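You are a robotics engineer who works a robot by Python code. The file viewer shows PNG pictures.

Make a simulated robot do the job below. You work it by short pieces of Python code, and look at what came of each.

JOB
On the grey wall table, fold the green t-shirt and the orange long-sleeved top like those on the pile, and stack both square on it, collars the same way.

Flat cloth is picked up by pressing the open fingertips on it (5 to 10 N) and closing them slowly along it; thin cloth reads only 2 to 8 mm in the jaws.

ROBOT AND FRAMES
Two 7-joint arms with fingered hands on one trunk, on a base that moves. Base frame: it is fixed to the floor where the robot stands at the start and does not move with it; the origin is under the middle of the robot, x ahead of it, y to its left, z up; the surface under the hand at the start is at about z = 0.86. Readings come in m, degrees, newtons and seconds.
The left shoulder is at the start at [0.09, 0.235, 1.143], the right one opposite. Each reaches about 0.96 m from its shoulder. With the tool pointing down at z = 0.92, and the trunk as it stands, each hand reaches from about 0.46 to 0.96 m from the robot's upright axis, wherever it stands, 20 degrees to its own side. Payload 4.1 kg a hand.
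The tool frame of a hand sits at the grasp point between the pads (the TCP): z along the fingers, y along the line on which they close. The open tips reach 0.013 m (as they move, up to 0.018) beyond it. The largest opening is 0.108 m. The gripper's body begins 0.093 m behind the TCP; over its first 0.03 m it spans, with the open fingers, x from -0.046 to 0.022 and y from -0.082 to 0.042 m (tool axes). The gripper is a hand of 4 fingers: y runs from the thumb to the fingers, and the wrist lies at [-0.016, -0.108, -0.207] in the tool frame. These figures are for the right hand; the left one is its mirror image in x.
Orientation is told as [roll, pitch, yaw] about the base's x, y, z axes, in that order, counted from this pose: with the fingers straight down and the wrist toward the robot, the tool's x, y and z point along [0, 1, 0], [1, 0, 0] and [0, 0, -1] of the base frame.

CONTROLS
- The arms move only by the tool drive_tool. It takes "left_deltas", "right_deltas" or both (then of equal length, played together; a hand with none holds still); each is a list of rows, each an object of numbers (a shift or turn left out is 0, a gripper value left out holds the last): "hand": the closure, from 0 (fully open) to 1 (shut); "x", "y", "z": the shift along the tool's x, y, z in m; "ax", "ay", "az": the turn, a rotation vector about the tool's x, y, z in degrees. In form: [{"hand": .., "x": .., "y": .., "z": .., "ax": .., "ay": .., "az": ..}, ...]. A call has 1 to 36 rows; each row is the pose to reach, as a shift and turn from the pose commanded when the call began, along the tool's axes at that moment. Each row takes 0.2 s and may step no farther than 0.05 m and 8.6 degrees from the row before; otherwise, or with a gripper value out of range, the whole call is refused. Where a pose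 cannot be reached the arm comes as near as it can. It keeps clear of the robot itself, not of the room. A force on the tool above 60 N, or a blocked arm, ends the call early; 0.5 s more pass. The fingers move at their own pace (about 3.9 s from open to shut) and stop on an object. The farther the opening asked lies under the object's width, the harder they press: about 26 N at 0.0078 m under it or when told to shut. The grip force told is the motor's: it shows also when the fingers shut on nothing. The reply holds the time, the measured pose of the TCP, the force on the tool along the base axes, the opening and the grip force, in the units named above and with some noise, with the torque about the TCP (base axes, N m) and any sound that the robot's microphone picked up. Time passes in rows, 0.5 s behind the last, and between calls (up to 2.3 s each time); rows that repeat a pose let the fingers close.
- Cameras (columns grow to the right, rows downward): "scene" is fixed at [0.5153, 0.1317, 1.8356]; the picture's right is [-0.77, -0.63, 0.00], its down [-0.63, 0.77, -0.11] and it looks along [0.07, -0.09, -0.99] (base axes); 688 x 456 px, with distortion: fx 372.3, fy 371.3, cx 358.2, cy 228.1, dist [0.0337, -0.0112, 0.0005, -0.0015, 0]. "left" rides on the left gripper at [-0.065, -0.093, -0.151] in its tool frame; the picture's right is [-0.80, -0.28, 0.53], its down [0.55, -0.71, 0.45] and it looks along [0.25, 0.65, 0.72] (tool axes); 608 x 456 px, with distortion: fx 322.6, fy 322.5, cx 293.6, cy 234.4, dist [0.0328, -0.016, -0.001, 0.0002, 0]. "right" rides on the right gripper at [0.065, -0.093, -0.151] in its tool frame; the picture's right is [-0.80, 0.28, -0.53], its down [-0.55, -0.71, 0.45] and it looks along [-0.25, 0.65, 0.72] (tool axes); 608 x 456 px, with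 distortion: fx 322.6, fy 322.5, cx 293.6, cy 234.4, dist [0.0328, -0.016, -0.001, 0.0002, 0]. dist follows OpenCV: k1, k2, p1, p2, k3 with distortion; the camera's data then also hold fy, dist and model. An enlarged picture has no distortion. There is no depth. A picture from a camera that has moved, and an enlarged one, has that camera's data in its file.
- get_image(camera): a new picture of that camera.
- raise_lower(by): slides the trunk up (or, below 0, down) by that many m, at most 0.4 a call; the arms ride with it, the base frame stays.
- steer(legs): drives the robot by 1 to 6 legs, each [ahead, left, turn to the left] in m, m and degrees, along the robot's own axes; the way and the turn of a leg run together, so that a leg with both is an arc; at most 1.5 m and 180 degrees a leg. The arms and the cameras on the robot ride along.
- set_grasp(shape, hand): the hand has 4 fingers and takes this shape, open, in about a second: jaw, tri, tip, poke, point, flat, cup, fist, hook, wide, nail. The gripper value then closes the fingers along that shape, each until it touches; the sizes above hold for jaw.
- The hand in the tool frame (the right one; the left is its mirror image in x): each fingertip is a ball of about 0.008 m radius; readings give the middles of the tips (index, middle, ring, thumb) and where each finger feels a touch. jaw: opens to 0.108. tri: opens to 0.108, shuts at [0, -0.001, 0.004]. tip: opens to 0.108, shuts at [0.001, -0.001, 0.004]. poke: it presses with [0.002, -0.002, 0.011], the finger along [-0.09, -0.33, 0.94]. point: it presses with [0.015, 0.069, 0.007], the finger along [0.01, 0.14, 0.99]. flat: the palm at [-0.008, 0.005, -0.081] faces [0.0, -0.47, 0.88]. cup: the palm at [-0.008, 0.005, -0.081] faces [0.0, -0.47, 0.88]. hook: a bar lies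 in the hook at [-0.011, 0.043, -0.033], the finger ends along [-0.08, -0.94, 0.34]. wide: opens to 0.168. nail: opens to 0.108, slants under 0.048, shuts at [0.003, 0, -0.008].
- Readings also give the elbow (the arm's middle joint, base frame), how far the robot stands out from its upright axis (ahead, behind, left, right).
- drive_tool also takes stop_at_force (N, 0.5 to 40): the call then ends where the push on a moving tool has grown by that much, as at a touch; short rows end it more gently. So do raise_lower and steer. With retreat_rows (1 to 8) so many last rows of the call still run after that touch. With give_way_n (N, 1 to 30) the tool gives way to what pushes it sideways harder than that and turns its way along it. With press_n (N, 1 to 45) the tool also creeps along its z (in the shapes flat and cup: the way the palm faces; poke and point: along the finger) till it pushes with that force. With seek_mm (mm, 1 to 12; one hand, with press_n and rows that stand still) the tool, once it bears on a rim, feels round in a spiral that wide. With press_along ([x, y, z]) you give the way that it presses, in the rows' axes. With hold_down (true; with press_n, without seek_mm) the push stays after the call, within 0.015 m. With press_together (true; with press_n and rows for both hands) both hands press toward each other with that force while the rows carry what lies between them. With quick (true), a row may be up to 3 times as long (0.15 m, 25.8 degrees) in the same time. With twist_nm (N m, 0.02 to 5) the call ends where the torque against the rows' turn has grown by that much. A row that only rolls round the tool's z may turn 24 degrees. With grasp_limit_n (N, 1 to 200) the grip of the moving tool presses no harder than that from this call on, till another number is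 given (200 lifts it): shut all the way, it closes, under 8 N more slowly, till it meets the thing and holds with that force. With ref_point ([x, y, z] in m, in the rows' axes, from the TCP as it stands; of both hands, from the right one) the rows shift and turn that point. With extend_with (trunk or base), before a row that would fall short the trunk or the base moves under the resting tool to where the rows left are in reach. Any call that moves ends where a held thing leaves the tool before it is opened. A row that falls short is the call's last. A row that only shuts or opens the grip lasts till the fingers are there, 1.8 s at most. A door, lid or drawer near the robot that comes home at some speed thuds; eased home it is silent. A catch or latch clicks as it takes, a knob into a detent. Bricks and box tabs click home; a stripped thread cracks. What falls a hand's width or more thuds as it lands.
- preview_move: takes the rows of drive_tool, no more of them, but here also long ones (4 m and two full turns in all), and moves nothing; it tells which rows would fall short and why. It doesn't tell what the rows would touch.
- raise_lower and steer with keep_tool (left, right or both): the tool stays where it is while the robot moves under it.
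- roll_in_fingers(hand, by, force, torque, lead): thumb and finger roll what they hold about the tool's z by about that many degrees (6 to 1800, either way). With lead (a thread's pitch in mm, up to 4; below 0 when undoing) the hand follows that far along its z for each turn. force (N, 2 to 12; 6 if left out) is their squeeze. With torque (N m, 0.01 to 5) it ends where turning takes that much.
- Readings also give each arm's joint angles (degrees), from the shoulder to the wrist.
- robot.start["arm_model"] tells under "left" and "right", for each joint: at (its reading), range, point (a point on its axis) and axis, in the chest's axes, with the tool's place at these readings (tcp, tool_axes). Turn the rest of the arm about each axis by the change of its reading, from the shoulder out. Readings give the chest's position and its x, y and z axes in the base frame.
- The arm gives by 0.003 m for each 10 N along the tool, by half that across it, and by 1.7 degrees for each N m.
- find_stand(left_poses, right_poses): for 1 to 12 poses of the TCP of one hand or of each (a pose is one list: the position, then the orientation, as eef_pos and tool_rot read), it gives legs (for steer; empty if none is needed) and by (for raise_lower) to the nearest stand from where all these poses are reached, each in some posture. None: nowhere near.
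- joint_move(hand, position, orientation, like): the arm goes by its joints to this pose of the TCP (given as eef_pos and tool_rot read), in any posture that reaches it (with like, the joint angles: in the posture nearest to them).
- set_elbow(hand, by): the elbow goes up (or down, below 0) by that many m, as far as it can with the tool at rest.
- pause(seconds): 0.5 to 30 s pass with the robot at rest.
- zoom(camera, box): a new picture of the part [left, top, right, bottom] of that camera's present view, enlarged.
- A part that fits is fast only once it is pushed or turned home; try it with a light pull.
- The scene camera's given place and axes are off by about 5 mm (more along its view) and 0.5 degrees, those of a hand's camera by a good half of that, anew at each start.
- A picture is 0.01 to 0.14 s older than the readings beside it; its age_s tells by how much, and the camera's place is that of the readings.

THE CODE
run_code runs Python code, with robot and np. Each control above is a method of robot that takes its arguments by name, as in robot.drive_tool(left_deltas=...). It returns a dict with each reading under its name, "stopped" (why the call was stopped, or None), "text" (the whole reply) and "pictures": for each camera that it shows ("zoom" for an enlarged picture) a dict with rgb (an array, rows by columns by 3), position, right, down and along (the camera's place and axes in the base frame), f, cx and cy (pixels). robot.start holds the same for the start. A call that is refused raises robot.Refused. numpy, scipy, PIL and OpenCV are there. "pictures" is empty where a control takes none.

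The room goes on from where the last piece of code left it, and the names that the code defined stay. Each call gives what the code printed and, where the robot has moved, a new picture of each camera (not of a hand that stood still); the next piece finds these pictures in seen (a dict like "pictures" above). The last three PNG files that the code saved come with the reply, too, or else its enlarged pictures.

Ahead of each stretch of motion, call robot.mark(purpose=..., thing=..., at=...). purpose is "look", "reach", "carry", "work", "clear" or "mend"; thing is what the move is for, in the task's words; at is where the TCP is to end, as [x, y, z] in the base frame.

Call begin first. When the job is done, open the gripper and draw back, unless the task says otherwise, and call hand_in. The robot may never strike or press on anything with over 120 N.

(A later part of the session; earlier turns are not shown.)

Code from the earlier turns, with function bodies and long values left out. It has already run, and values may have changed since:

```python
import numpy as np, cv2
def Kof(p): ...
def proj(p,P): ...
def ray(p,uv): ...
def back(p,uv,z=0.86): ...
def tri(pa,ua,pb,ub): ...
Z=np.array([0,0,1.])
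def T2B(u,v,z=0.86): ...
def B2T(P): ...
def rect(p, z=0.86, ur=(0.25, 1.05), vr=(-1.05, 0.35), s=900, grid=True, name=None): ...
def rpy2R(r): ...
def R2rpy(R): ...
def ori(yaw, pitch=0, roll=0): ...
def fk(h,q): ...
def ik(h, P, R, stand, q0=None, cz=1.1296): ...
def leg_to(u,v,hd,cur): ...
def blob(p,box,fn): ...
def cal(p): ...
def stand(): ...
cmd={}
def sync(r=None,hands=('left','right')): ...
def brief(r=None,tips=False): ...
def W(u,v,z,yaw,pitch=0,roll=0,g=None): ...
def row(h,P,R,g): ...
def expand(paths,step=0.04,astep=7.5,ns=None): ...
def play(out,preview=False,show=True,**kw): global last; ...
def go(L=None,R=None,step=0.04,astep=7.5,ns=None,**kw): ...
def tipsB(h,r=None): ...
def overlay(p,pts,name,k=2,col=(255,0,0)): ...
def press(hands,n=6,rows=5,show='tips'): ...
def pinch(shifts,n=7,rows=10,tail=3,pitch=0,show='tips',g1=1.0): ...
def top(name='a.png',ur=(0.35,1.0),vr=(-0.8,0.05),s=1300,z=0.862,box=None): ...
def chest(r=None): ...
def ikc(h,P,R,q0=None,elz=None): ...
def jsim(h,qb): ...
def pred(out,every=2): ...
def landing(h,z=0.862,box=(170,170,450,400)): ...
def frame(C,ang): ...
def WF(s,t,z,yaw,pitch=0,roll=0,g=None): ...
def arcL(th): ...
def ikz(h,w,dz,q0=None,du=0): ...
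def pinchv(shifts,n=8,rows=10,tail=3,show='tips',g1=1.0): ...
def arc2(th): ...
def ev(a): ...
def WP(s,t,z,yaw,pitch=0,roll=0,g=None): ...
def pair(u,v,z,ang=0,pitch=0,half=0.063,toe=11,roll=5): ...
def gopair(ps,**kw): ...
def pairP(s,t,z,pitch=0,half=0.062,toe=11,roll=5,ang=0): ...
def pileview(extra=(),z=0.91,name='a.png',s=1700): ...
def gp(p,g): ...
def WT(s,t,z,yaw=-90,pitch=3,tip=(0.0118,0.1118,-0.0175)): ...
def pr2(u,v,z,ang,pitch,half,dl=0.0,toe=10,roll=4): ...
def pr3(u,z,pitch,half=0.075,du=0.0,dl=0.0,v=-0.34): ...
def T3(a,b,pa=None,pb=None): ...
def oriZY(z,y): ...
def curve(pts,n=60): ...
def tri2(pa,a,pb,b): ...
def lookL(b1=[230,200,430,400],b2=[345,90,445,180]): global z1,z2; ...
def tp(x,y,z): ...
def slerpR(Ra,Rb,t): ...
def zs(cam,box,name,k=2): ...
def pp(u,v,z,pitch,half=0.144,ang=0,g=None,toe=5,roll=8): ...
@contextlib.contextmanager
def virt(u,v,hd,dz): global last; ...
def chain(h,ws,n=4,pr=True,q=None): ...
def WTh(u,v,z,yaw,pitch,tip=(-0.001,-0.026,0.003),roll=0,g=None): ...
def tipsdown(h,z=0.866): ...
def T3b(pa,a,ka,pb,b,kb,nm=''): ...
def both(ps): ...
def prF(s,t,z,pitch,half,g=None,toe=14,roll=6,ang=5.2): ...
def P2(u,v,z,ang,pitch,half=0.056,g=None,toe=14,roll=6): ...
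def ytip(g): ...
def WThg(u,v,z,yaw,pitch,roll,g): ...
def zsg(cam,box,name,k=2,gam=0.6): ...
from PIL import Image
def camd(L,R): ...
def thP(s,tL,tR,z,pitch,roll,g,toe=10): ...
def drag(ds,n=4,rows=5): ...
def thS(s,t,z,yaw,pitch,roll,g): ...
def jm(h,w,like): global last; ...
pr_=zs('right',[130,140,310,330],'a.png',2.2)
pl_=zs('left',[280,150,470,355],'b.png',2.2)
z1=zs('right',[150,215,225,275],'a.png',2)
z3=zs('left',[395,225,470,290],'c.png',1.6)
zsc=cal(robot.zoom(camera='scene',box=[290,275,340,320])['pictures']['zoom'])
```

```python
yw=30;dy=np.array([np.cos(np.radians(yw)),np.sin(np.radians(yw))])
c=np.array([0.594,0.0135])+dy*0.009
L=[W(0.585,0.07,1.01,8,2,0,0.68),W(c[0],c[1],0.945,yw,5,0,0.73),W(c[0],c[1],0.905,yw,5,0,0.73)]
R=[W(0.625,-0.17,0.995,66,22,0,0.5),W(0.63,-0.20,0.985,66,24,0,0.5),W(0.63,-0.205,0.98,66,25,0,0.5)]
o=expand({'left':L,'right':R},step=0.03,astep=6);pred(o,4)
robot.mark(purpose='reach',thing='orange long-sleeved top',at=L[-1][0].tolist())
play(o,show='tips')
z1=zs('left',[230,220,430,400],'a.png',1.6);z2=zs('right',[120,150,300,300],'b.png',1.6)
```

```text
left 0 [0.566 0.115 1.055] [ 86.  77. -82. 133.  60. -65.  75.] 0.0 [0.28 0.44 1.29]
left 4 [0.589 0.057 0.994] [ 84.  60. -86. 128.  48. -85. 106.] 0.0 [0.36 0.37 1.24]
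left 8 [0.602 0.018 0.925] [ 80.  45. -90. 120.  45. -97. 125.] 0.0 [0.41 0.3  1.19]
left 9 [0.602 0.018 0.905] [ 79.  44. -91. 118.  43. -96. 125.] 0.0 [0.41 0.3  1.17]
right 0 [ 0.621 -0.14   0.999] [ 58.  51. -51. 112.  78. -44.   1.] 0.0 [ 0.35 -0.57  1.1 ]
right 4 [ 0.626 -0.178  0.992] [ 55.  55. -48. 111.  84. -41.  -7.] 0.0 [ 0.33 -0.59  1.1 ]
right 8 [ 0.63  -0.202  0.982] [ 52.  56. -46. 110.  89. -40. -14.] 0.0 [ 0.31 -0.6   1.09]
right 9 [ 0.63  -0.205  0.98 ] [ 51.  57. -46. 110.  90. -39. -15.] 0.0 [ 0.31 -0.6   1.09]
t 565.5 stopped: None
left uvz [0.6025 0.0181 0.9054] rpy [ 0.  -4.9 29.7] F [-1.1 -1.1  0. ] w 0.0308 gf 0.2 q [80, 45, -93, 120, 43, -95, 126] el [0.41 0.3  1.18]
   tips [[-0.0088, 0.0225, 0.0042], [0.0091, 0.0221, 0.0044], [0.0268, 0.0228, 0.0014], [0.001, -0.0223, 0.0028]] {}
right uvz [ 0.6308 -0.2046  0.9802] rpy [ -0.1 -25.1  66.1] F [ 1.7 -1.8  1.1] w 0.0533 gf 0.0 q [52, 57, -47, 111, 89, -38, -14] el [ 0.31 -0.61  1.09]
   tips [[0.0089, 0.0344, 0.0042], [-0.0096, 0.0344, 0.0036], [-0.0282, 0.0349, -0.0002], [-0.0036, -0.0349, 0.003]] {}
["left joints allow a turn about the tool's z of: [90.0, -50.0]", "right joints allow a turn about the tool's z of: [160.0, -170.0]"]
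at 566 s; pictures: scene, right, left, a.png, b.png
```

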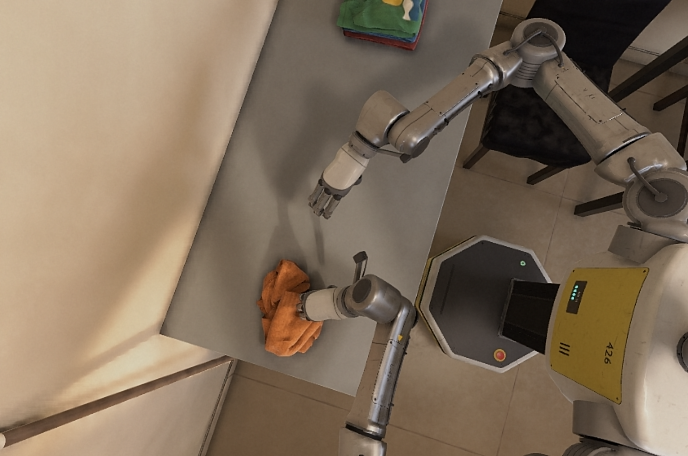

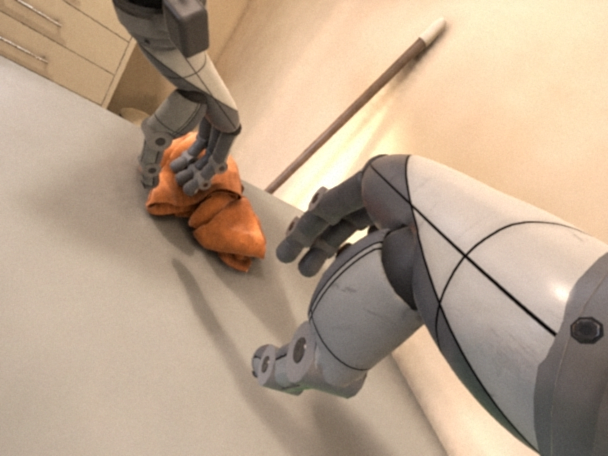

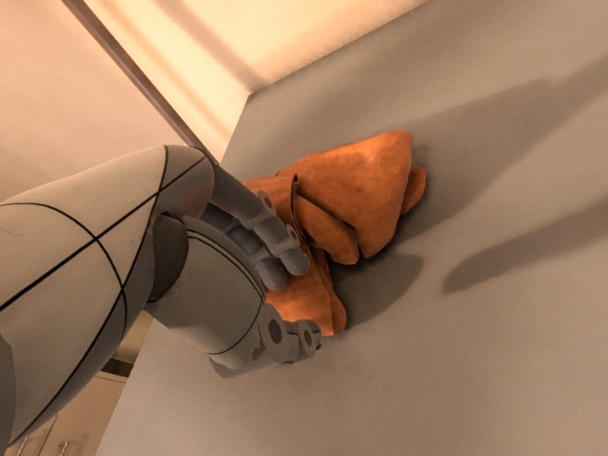

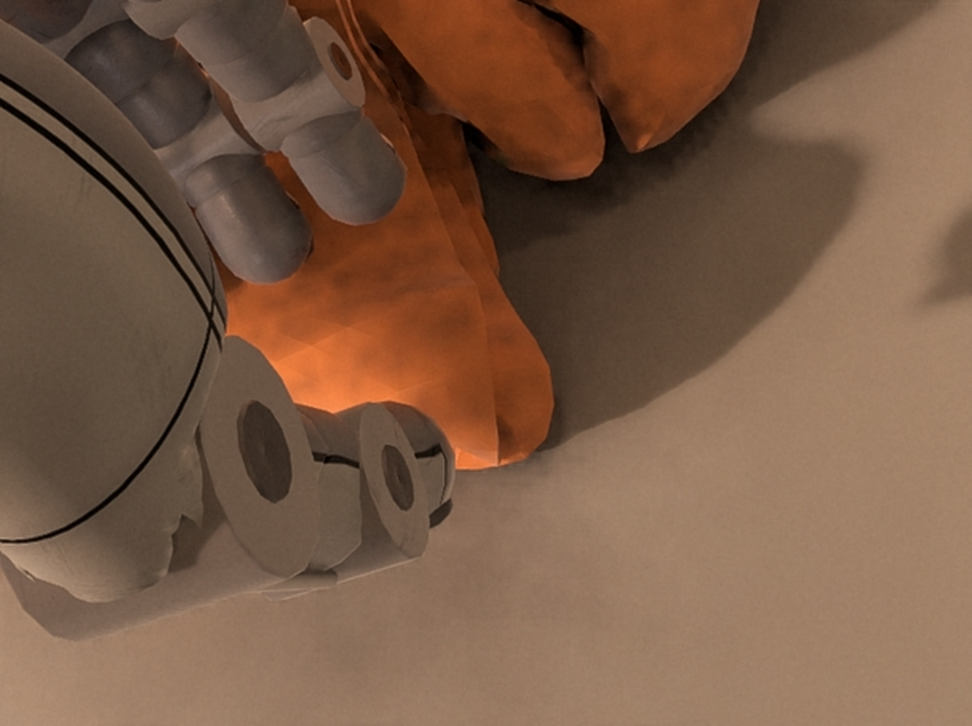

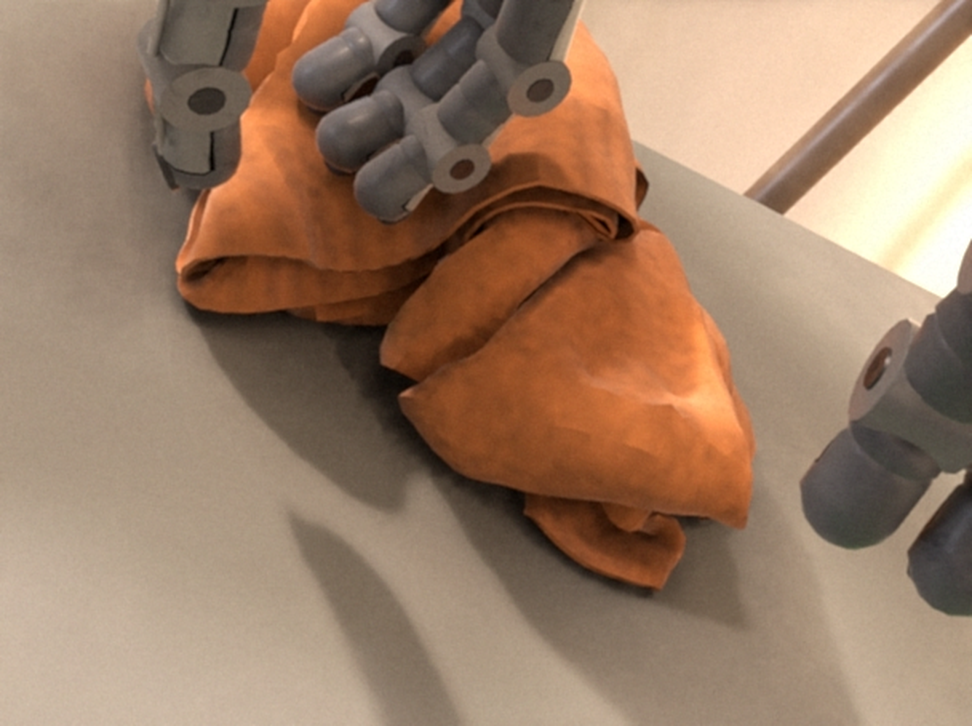

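```python
P,e=tri(z1,np.array((497,462))/1.6,z2,np.array((178,268))/1.6);print(B2T(P)[0].round(4),e)
go(L=[W(c[0]-0.001,c[1]-0.001,0.879,yw,4,0,0.73)],step=0.012,show=False)
press(('left',),6,4,show=False)
pinch({'left':0.004},n=6,rows=8,tail=3)
z1=zs('left',[230,220,430,400],'a.png',1.6);z2=zs('right',[120,150,300,300],'b.png',1.6)
```

```text
[0.5952 0.0184 0.8615] 0.002828876632949931
t 571.3 stopped: None
left uvz [0.6051 0.0193 0.8758] rpy [ 0.  -4.1 30.1] F [-0.1 -0.6  6.2] w 0.0059 gf 26.3 q [77, 44, -93, 117, 41, -94, 126] el [0.41 0.29 1.16]
   tips [[-0.0075, 0.0116, 0.0053], [0.0102, 0.009, 0.0027], [0.0282, 0.0056, 0.0005], [-0.0017, -0.0039, 0.0002]] {}
right uvz [ 0.6302 -0.2047  0.9805] rpy [ -0.2 -25.1  66.1] F [ 1.6 -1.5  1.2] w 0.0533 gf 0.1 q [52, 57, -47, 111, 89, -38, -14] el [ 0.31 -0.61  1.09]
   tips [[0.0089, 0.0344, 0.0042], [-0.0096, 0.0344, 0.0036], [-0.0282, 0.0349, -0.0002], [-0.0036, -0.0349, 0.003]] {}
["left joints allow a turn about the tool's z of: [110.0, -60.0]"]
at 572 s; pictures: scene, left, a.png, b.png
```

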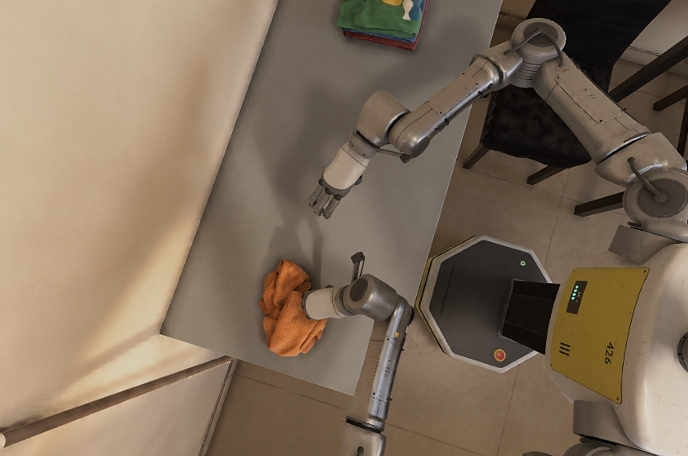

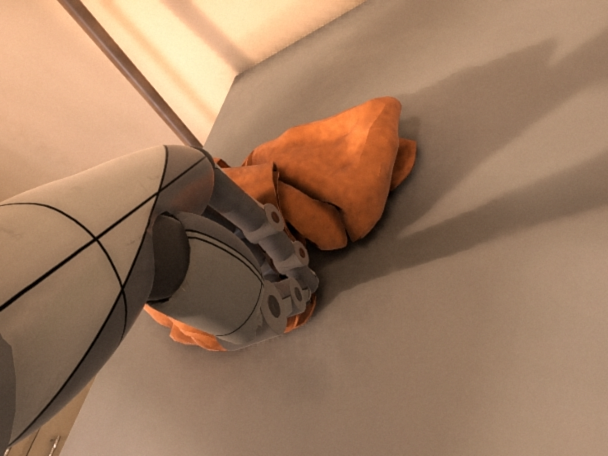

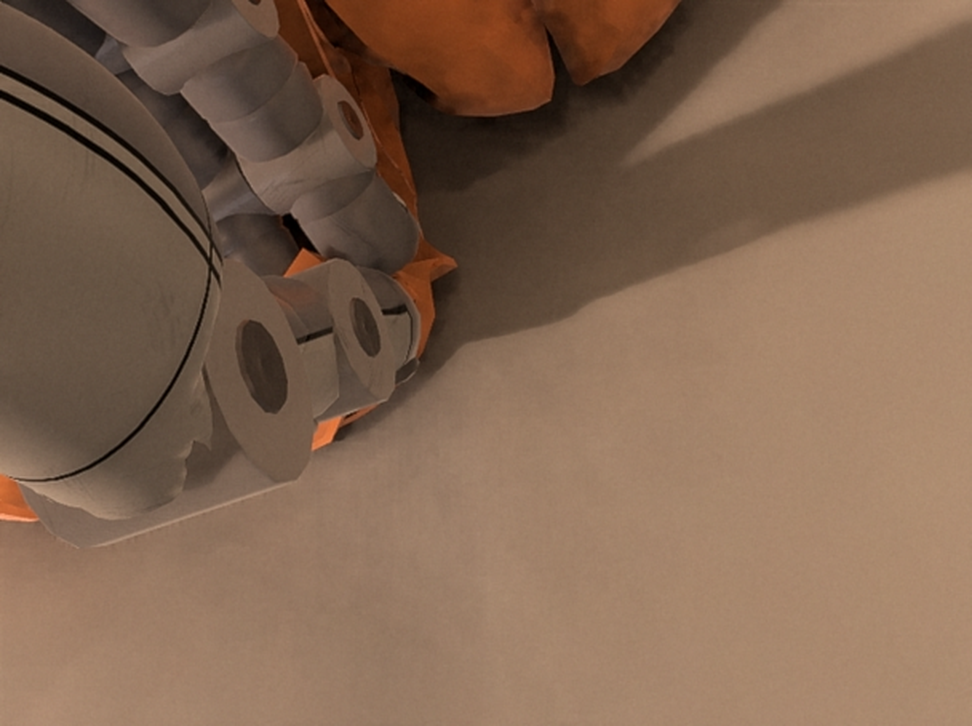

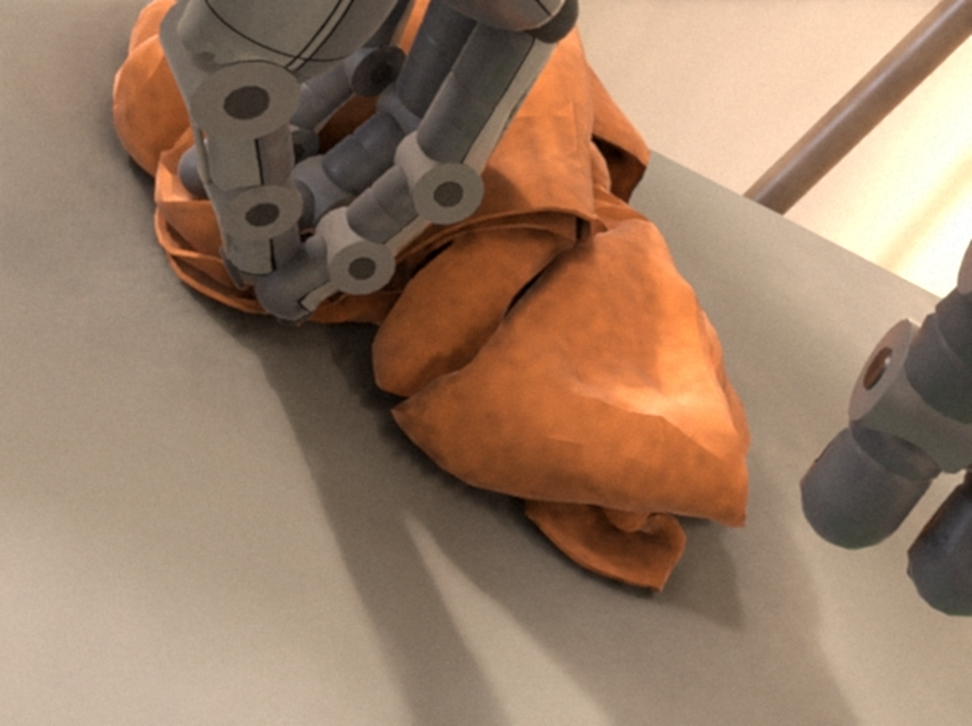

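```python
L=[W(0.607,0.022,0.91,28,5,0,1.0),W(0.615,0.03,1.0,20,10,0,1.0)]
robot.mark(purpose='work',thing='orange long-sleeved top',at=L[-1][0].tolist())
go(L=L,step=0.02,show='tips')
z1=zs('left',[180,160,480,456],'a.png',1.8);z2=zs('right',[60,20,330,300],'b.png',2)
```

```text
t 573.9 stopped: None
left uvz [0.6146 0.0303 0.9973] rpy [ -0.1 -10.1  19.9] F [-1.   0.2 -1.1] w 0.0 gf 26.7 q [86, 52, -89, 125, 42, -93, 116] el [0.39 0.33 1.24]
   tips [[-0.0094, 0.0085, 0.0058], [0.0101, 0.0082, 0.0055], [0.0278, 0.0014, 0.0015], [-0.0036, 0.0036, -0.0007]] {}
right uvz [ 0.6304 -0.2044  0.9803] rpy [ -0.2 -25.1  66.1] F [ 1.6 -1.5  0.9] w 0.0533 gf 0.1 q [51, 57, -47, 111, 89, -38, -14] el [ 0.31 -0.61  1.09]
   tips [[0.0089, 0.0344, 0.0042], [-0.0096, 0.0344, 0.0036], [-0.0282, 0.0349, -0.0002], [-0.0036, -0.0349, 0.003]] {}
["left joints allow a turn about the tool's z of: [80.0, -60.0]"]
at 575 s; pictures: scene, left, a.png, b.png
```

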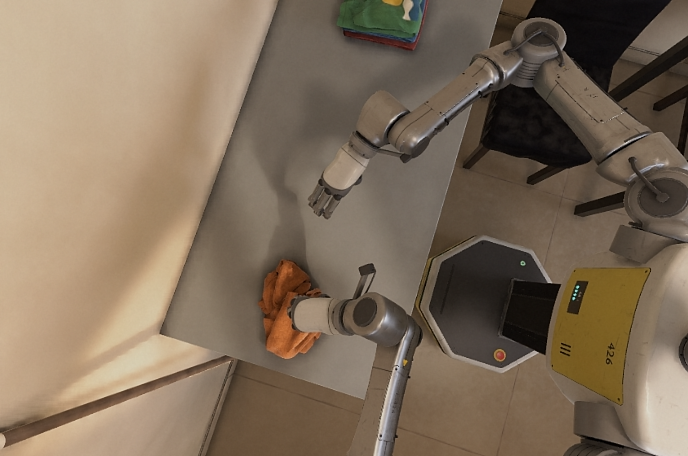

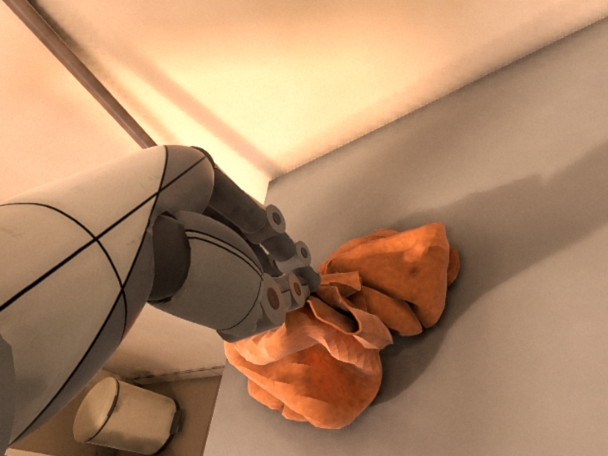

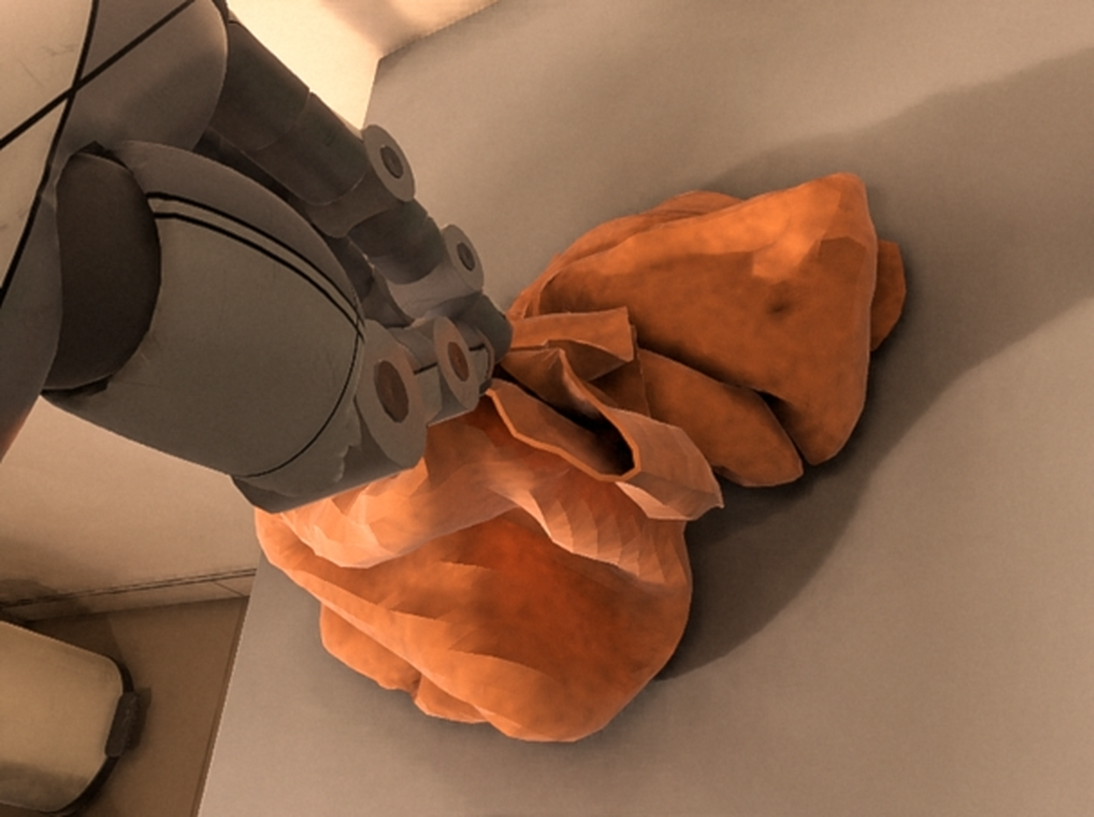

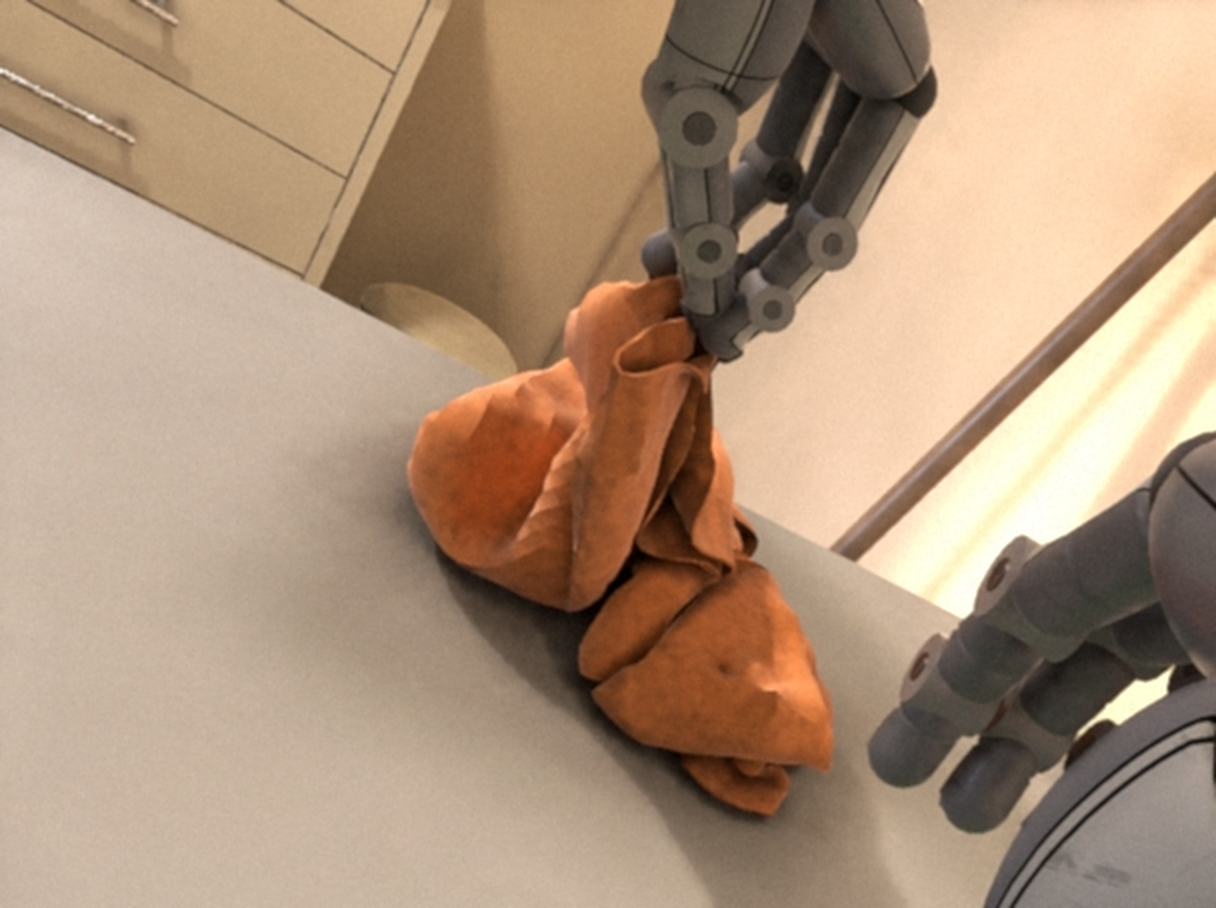

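```python
L=[W(0.62,0.035,1.10,10,22,0,1.0),W(0.62,0.01,1.22,-5,40,0,1.0),W(0.62,-0.04,1.33,-15,55,0,1.0)]
R=[W(0.62,-0.23,1.02,62,28,0,0.5),W(0.60,-0.26,1.07,58,33,0,0.5),W(0.58,-0.27,1.10,55,38,0,0.5)]
o=expand({'left':L,'right':R},step=0.025,astep=6);pred(o,4)
r=play(o,preview=True)
```

```text
left 0 [0.616 0.031 1.02 ] [ 87.  54. -89. 126.  41. -92. 114.] 0.0 [0.39 0.33 1.25]
left 4 [0.62  0.035 1.1  ] [ 91.  59. -88. 131.  35. -89. 108.] 0.0 [0.37 0.35 1.28]
left 8 [0.62  0.015 1.196] [ 95.  65. -85. 134.  24. -81. 102.] 0.0 [0.34 0.37 1.31]
left 12 [ 0.62  -0.02   1.286] [ 97.  66. -81. 132.  16. -73. 100.] 0.0 [0.34 0.37 1.33]
left 14 [ 0.62 -0.04  1.33] [ 98.  65. -79. 129.  12. -69.  99.] 0.0 [0.34 0.37 1.33]
right 0 [ 0.628 -0.21   0.988] [ 51.  58. -46. 111.  89. -37. -13.] 0.0 [ 0.31 -0.61  1.1 ]
right 4 [ 0.62 -0.23  1.02] [ 50.  62. -43. 115.  87. -35.  -8.] 0.0 [ 0.29 -0.63  1.11]
right 8 [ 0.604 -0.254  1.06 ] [ 46.  68. -39. 121.  86. -32.  -3.] 0.0 [ 0.26 -0.66  1.12]
right 12 [ 0.588 -0.266  1.088] [ 42.  72. -35. 126.  82. -28.   4.] 0.0 [ 0.23 -0.67  1.13]
right 14 [ 0.58 -0.27  1.1 ] [ 40.  73. -32. 128.  79. -26.   7.] 0.0 [ 0.22 -0.68  1.13]
15 rows; every row is in reach
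left fingertips at the last pose, as now bent (base frame): [[0.598, 0.19, 1.331], [0.595, 0.211, 1.331], [0.586, 0.228, 1.327], [0.59, 0.197, 1.331]]
right fingertips at the last pose, as now bent (base frame): [[0.636, 0.002, 1.118], [0.655, -0.001, 1.119], [0.672, -0.008, 1.122], [0.636, -0.054, 1.076]]
at 575 s; pictures: scene
```

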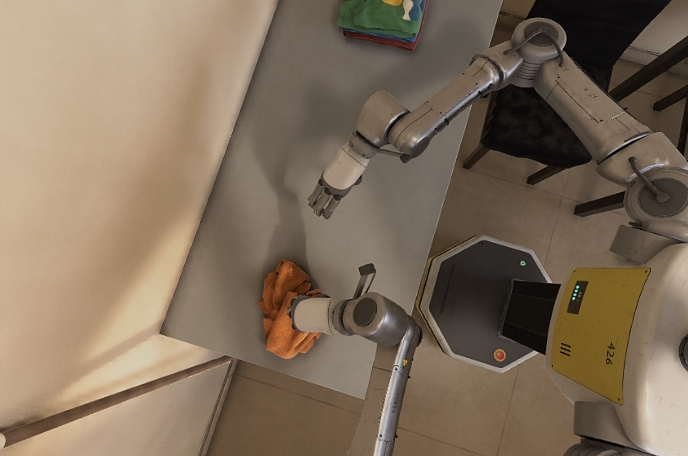

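```python
robot.mark(purpose='work',thing='orange long-sleeved top',at=L[-1][0].tolist())
play(o,show='tips')
p=robot.get_image(camera='right')['pictures']['right'];Image.fromarray(p['rgb']).resize((1216,912),Image.LANCZOS).save('a.png')
```

```text
t 579.1 stopped: None
left uvz [ 0.6195 -0.0392  1.3272] rpy [ -0.4 -54.8 -14.6] F [-0.6  2.4 -2.4] w 0.0 gf 26.0 q [99, 65, -79, 130, 13, -70, 99] el [0.34 0.37 1.33]
   tips [[-0.0102, 0.0081, 0.0057], [0.0106, 0.0077, 0.0043], [0.0279, -0.0005, 0.001], [-0.0043, 0.004, -0.0018]] {}
right uvz [ 0.5799 -0.2699  1.1   ] rpy [  0.1 -38.1  54.7] F [ 1.4 -2.2  1. ] w 0.0533 gf 0.2 q [40, 74, -33, 129, 77, -25, 10] el [ 0.22 -0.68  1.13]
   tips [[0.0089, 0.0344, 0.0042], [-0.0096, 0.0344, 0.0036], [-0.0282, 0.0349, -0.0002], [-0.0036, -0.0349, 0.003]] {}
["left joints allow a turn about the tool's z of: [360.0, -80.0]", "right joints allow a turn about the tool's z of: [140.0, 0.0]"]
at 579 s; pictures: scene, right, left, a.png
```

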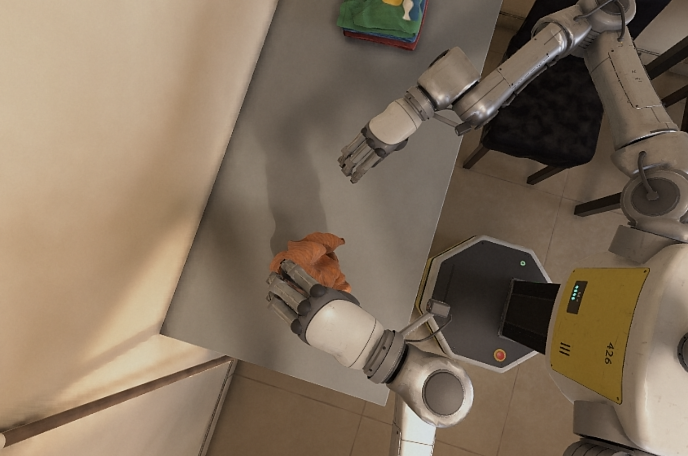

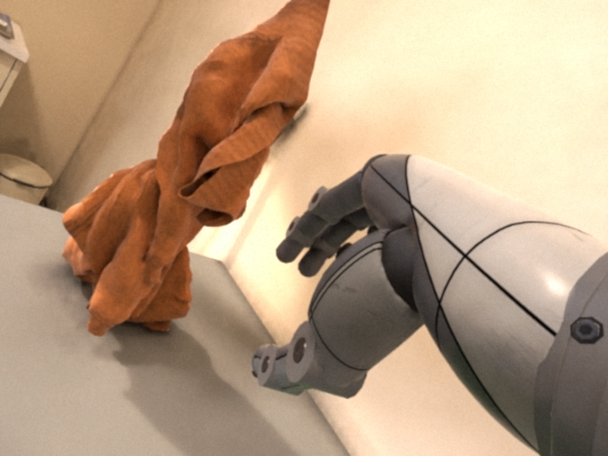

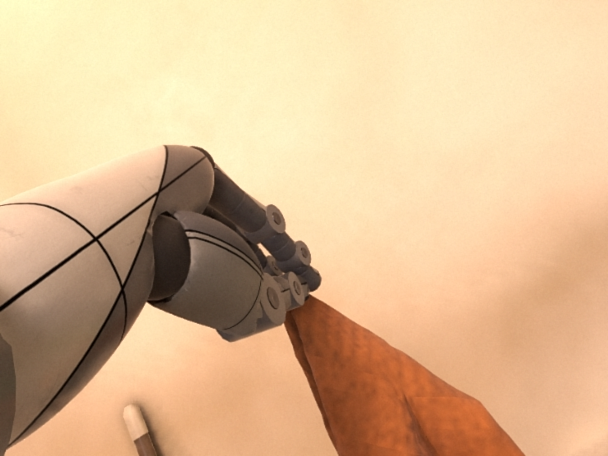

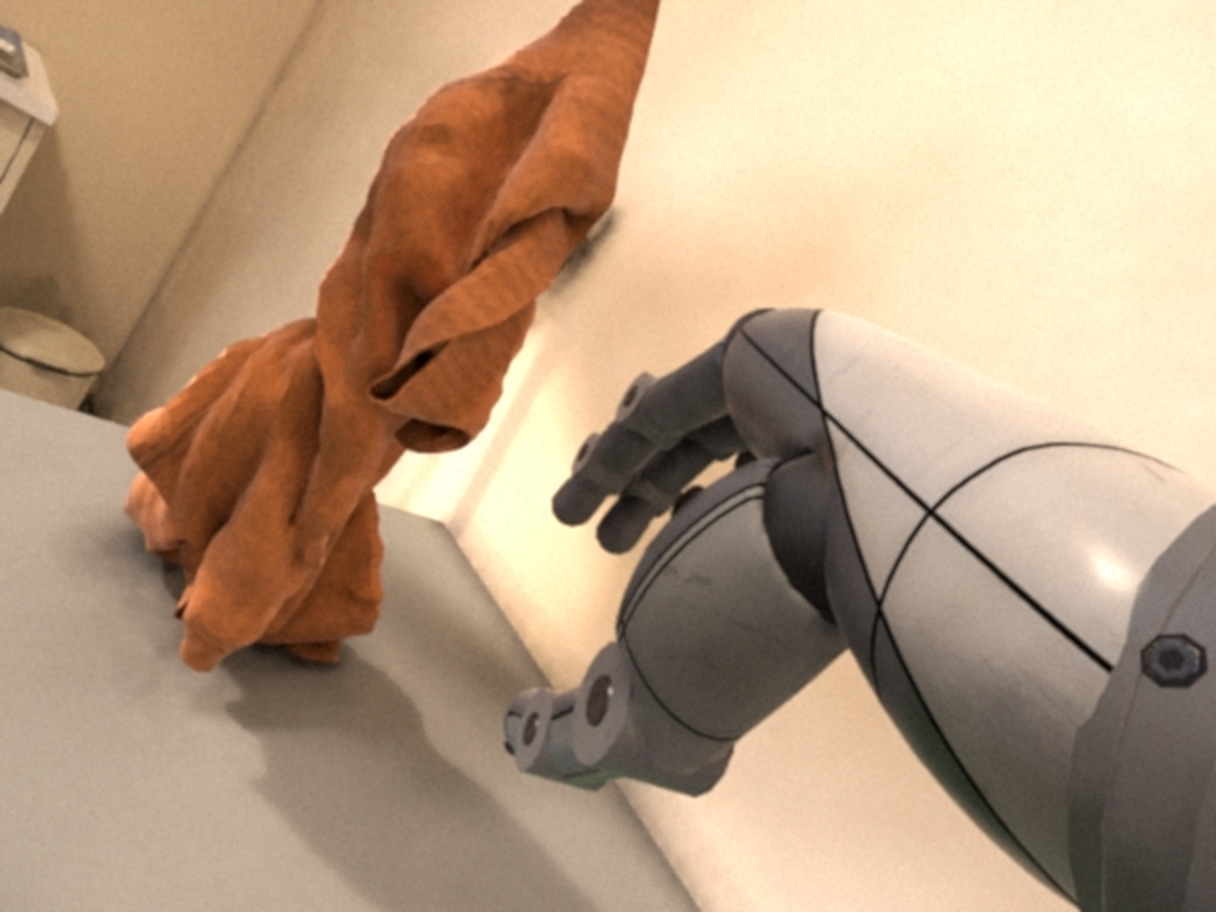

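```python
robot.mark(purpose='work',thing='orange long-sleeved top',at=(cmd['left'][0]+0.2*Z).tolist())
last=robot.raise_lower(by=0.2);sync();brief();print(last['chest position'])
p=robot.get_image(camera='right')['pictures']['right'];Image.fromarray(p['rgb']).resize((1216,912),Image.LANCZOS).save('a.png')
```

```text
t 582.4 stopped: None
left uvz [ 0.6207 -0.0391  1.5261] rpy [ -0.4 -54.8 -14.6] F [-3.8  0.5 -1.6] w 0.0 gf 25.8 q [99, 66, -80, 130, 13, -70, 100] el [0.34 0.37 1.53]
right uvz [ 0.5809 -0.2697  1.2996] rpy [  0.1 -38.1  54.7] F [ 0.6 -1.5  0.5] w 0.0533 gf 0.0 q [41, 74, -33, 129, 77, -25, 10] el [ 0.22 -0.68  1.33]
[0.015, -0.1024, 1.3805]
at 582 s; pictures: scene, right, left, a.png
```

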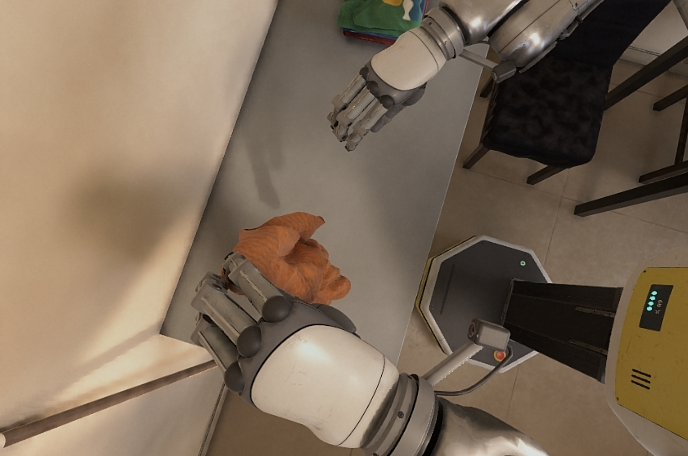

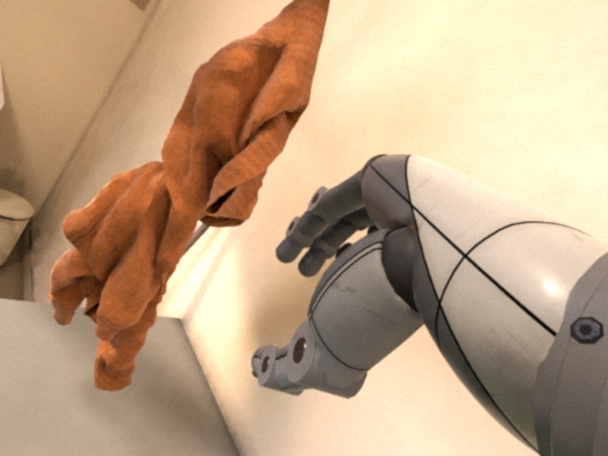

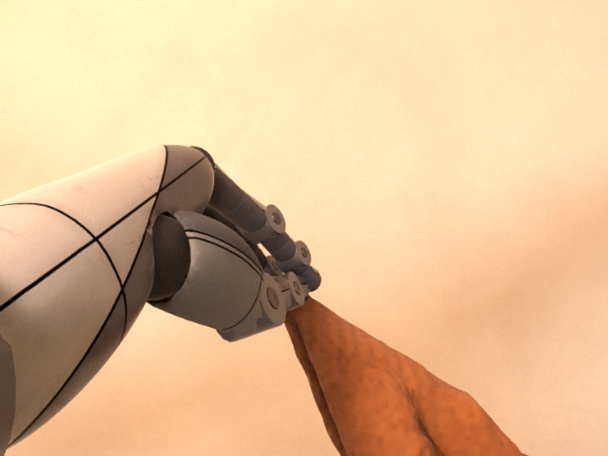

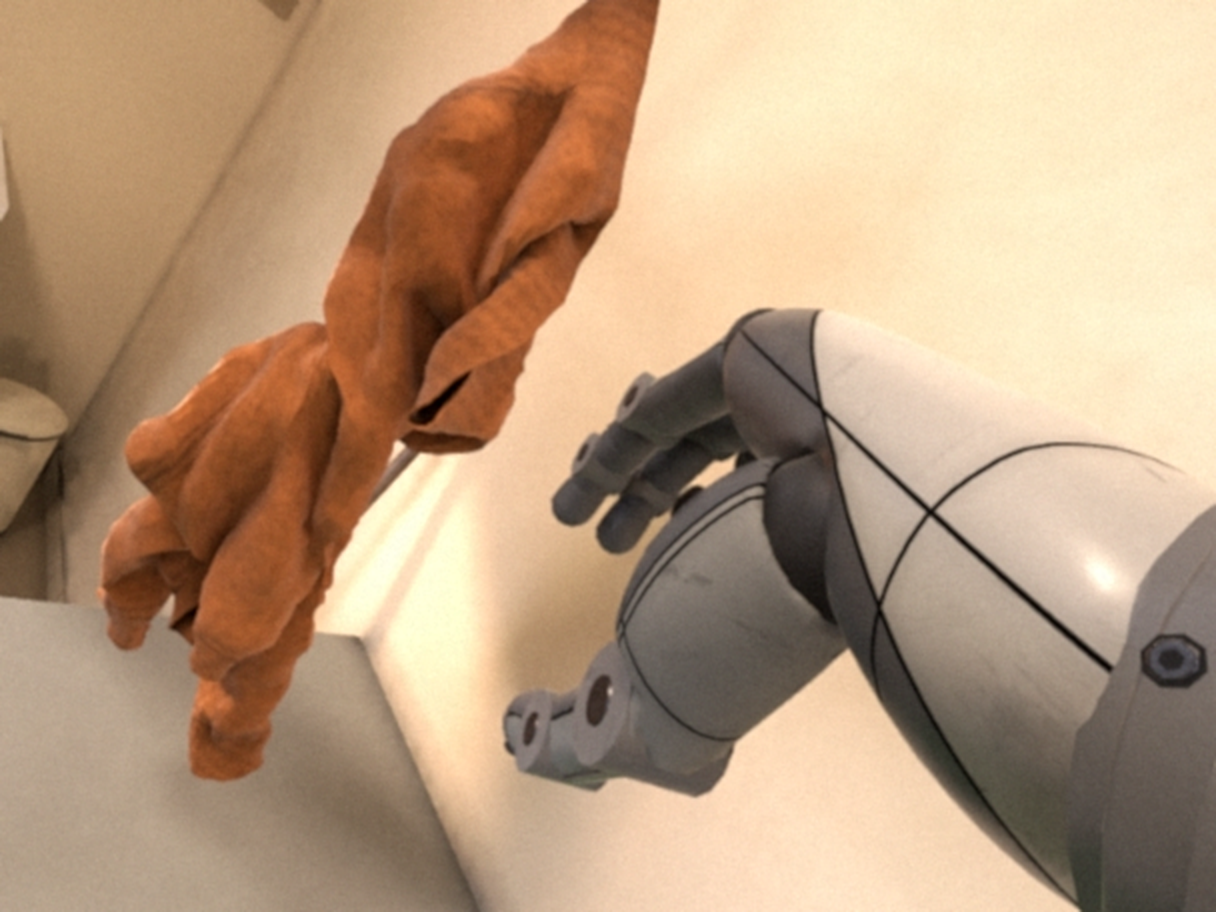

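```python
z1=zs('right',[180,90,320,240],'a.png',2.2);z2=cal(zs('scene',[225,195,365,315],'b.png',1.9));z3=zs('right',[30,150,220,400],'c.png',2.2)
```

```text
at 584 s; pictures: a.png, b.png, c.png
```

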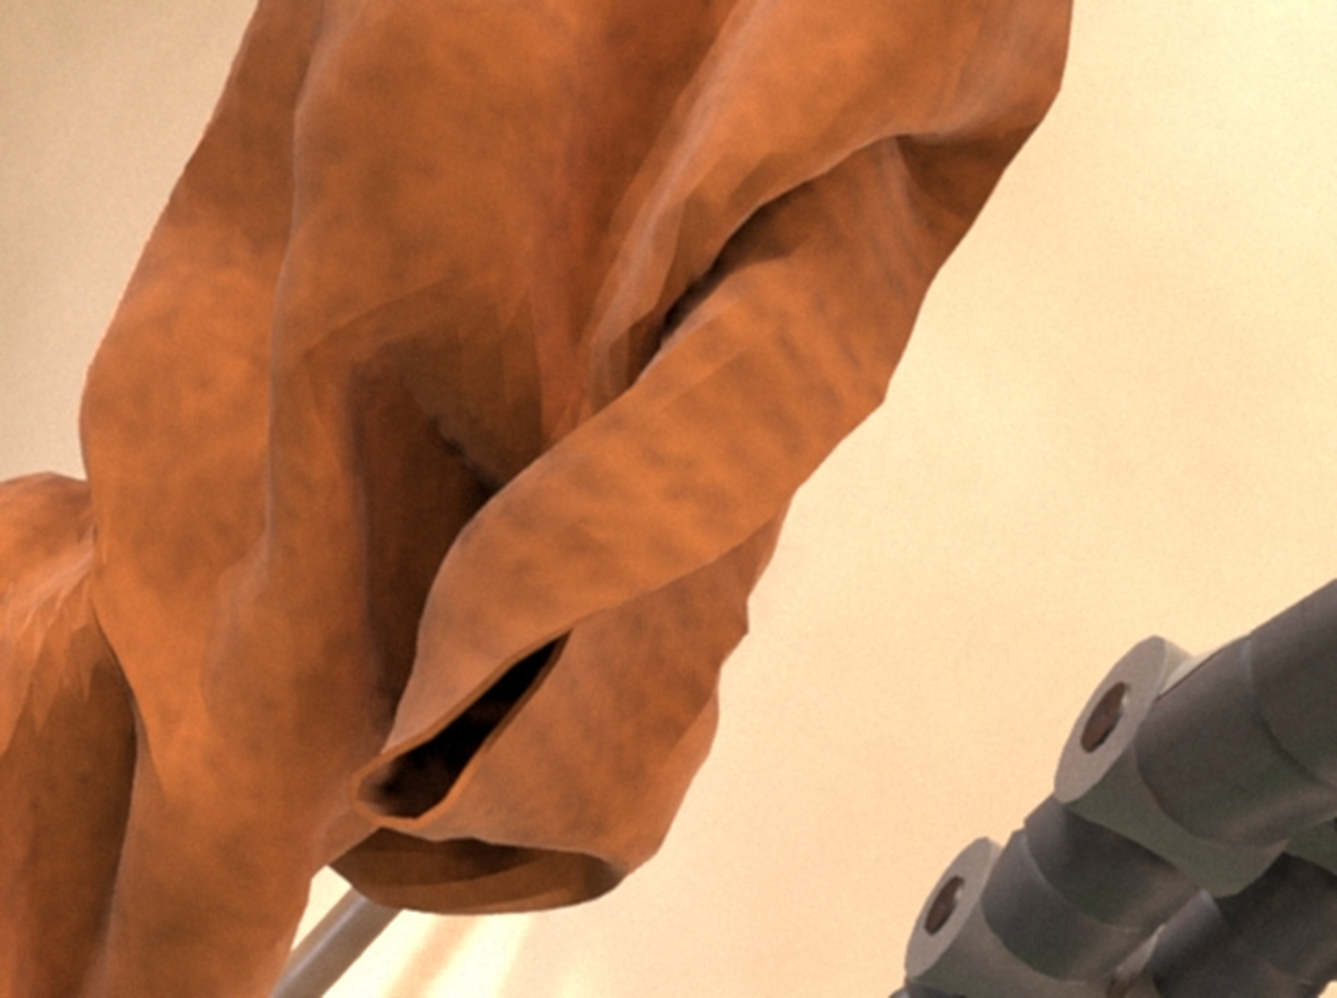

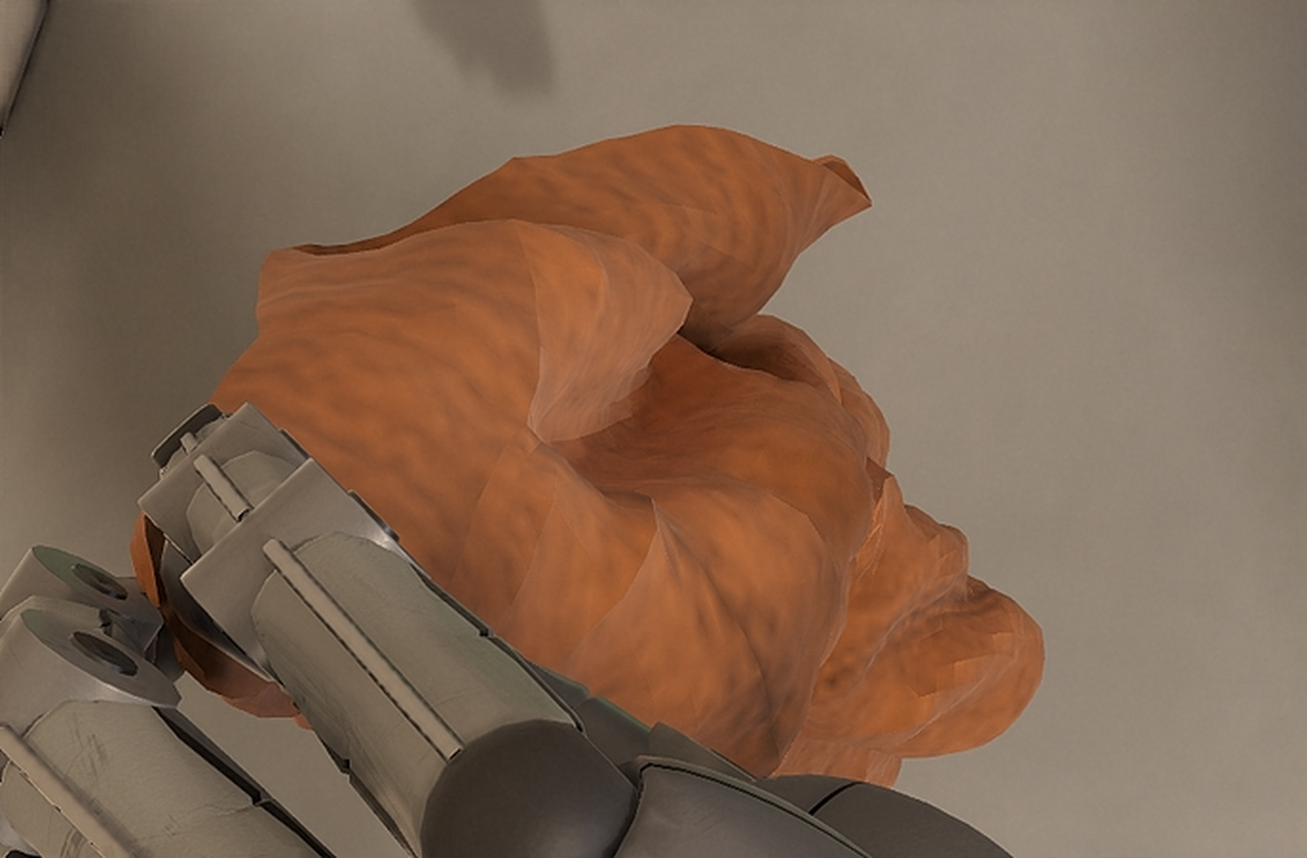

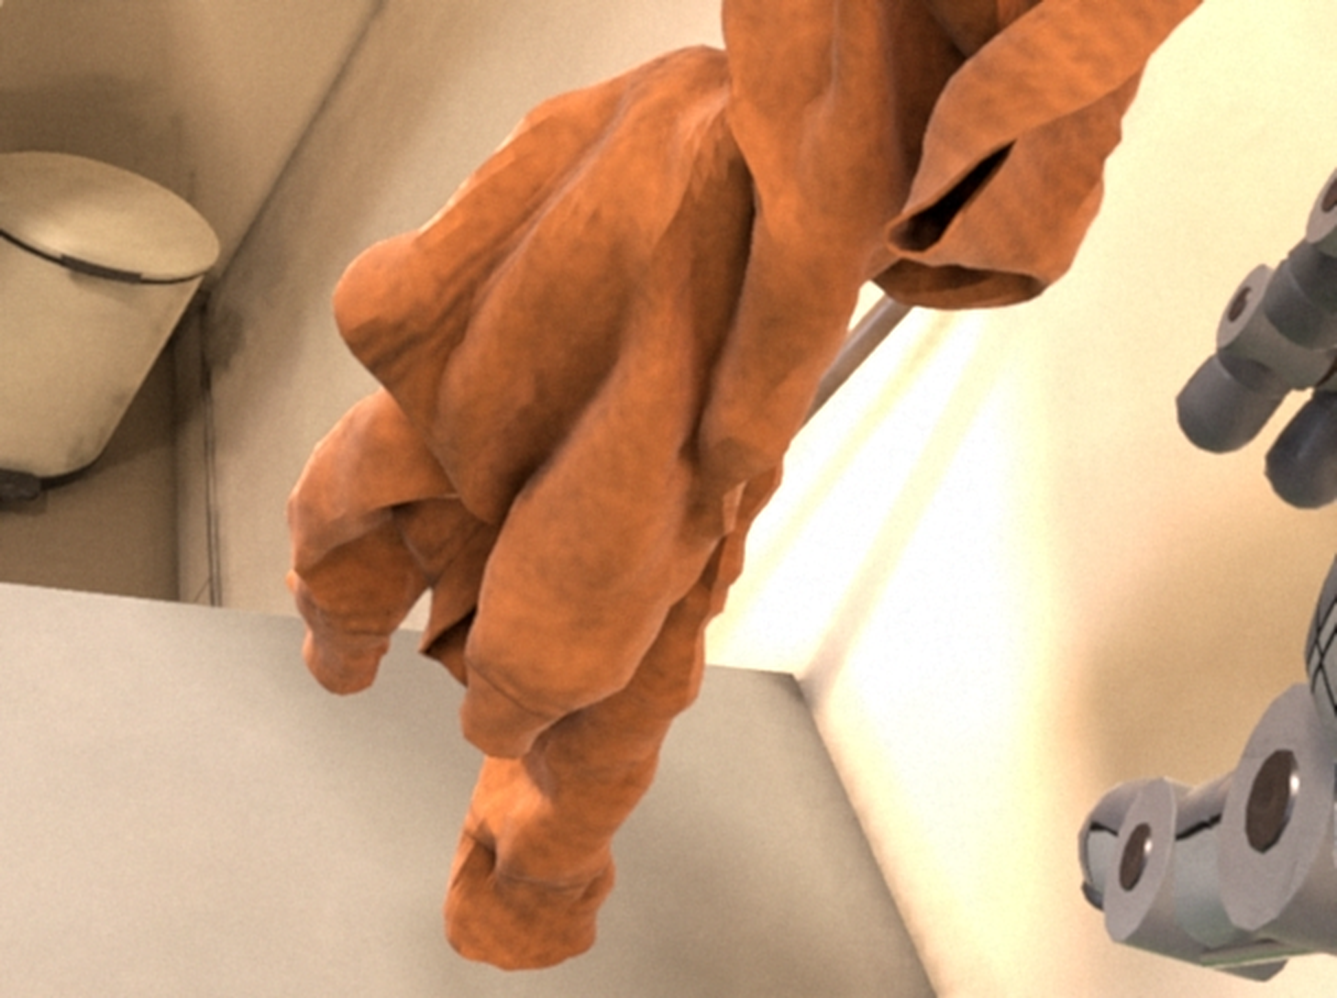

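```python
for nm,a,b in (('B',(352,795),(870,205)),('B2',(400,825),(835,157)),('kink',(885,400),(515,157)),('edge',(600,610),(690,125)),('sh',(1060,90),(265,255)),('band',(450,550),(780,280))):
    P,e=tri(z1,np.array(a)/2.2,z2,np.array(b)/1.9);print(nm,B2T(P)[0].round(4),round(e,4))
z4=zs('left',[270,270,560,456],'a.png',1.6)
```

```text
B [ 0.5999 -0.1193  1.2803] 0.0024
B2 [ 0.6078 -0.1254  1.281 ] 0.0025
kink [ 0.652  -0.1008  1.3679] 0.0023
edge [ 0.6275 -0.1161  1.3203] 0.0118
sh [ 0.6693 -0.0707  1.4261] 0.0023
band [ 0.6074 -0.0961  1.313 ] 0.0
at 584 s; pictures: a.png
```

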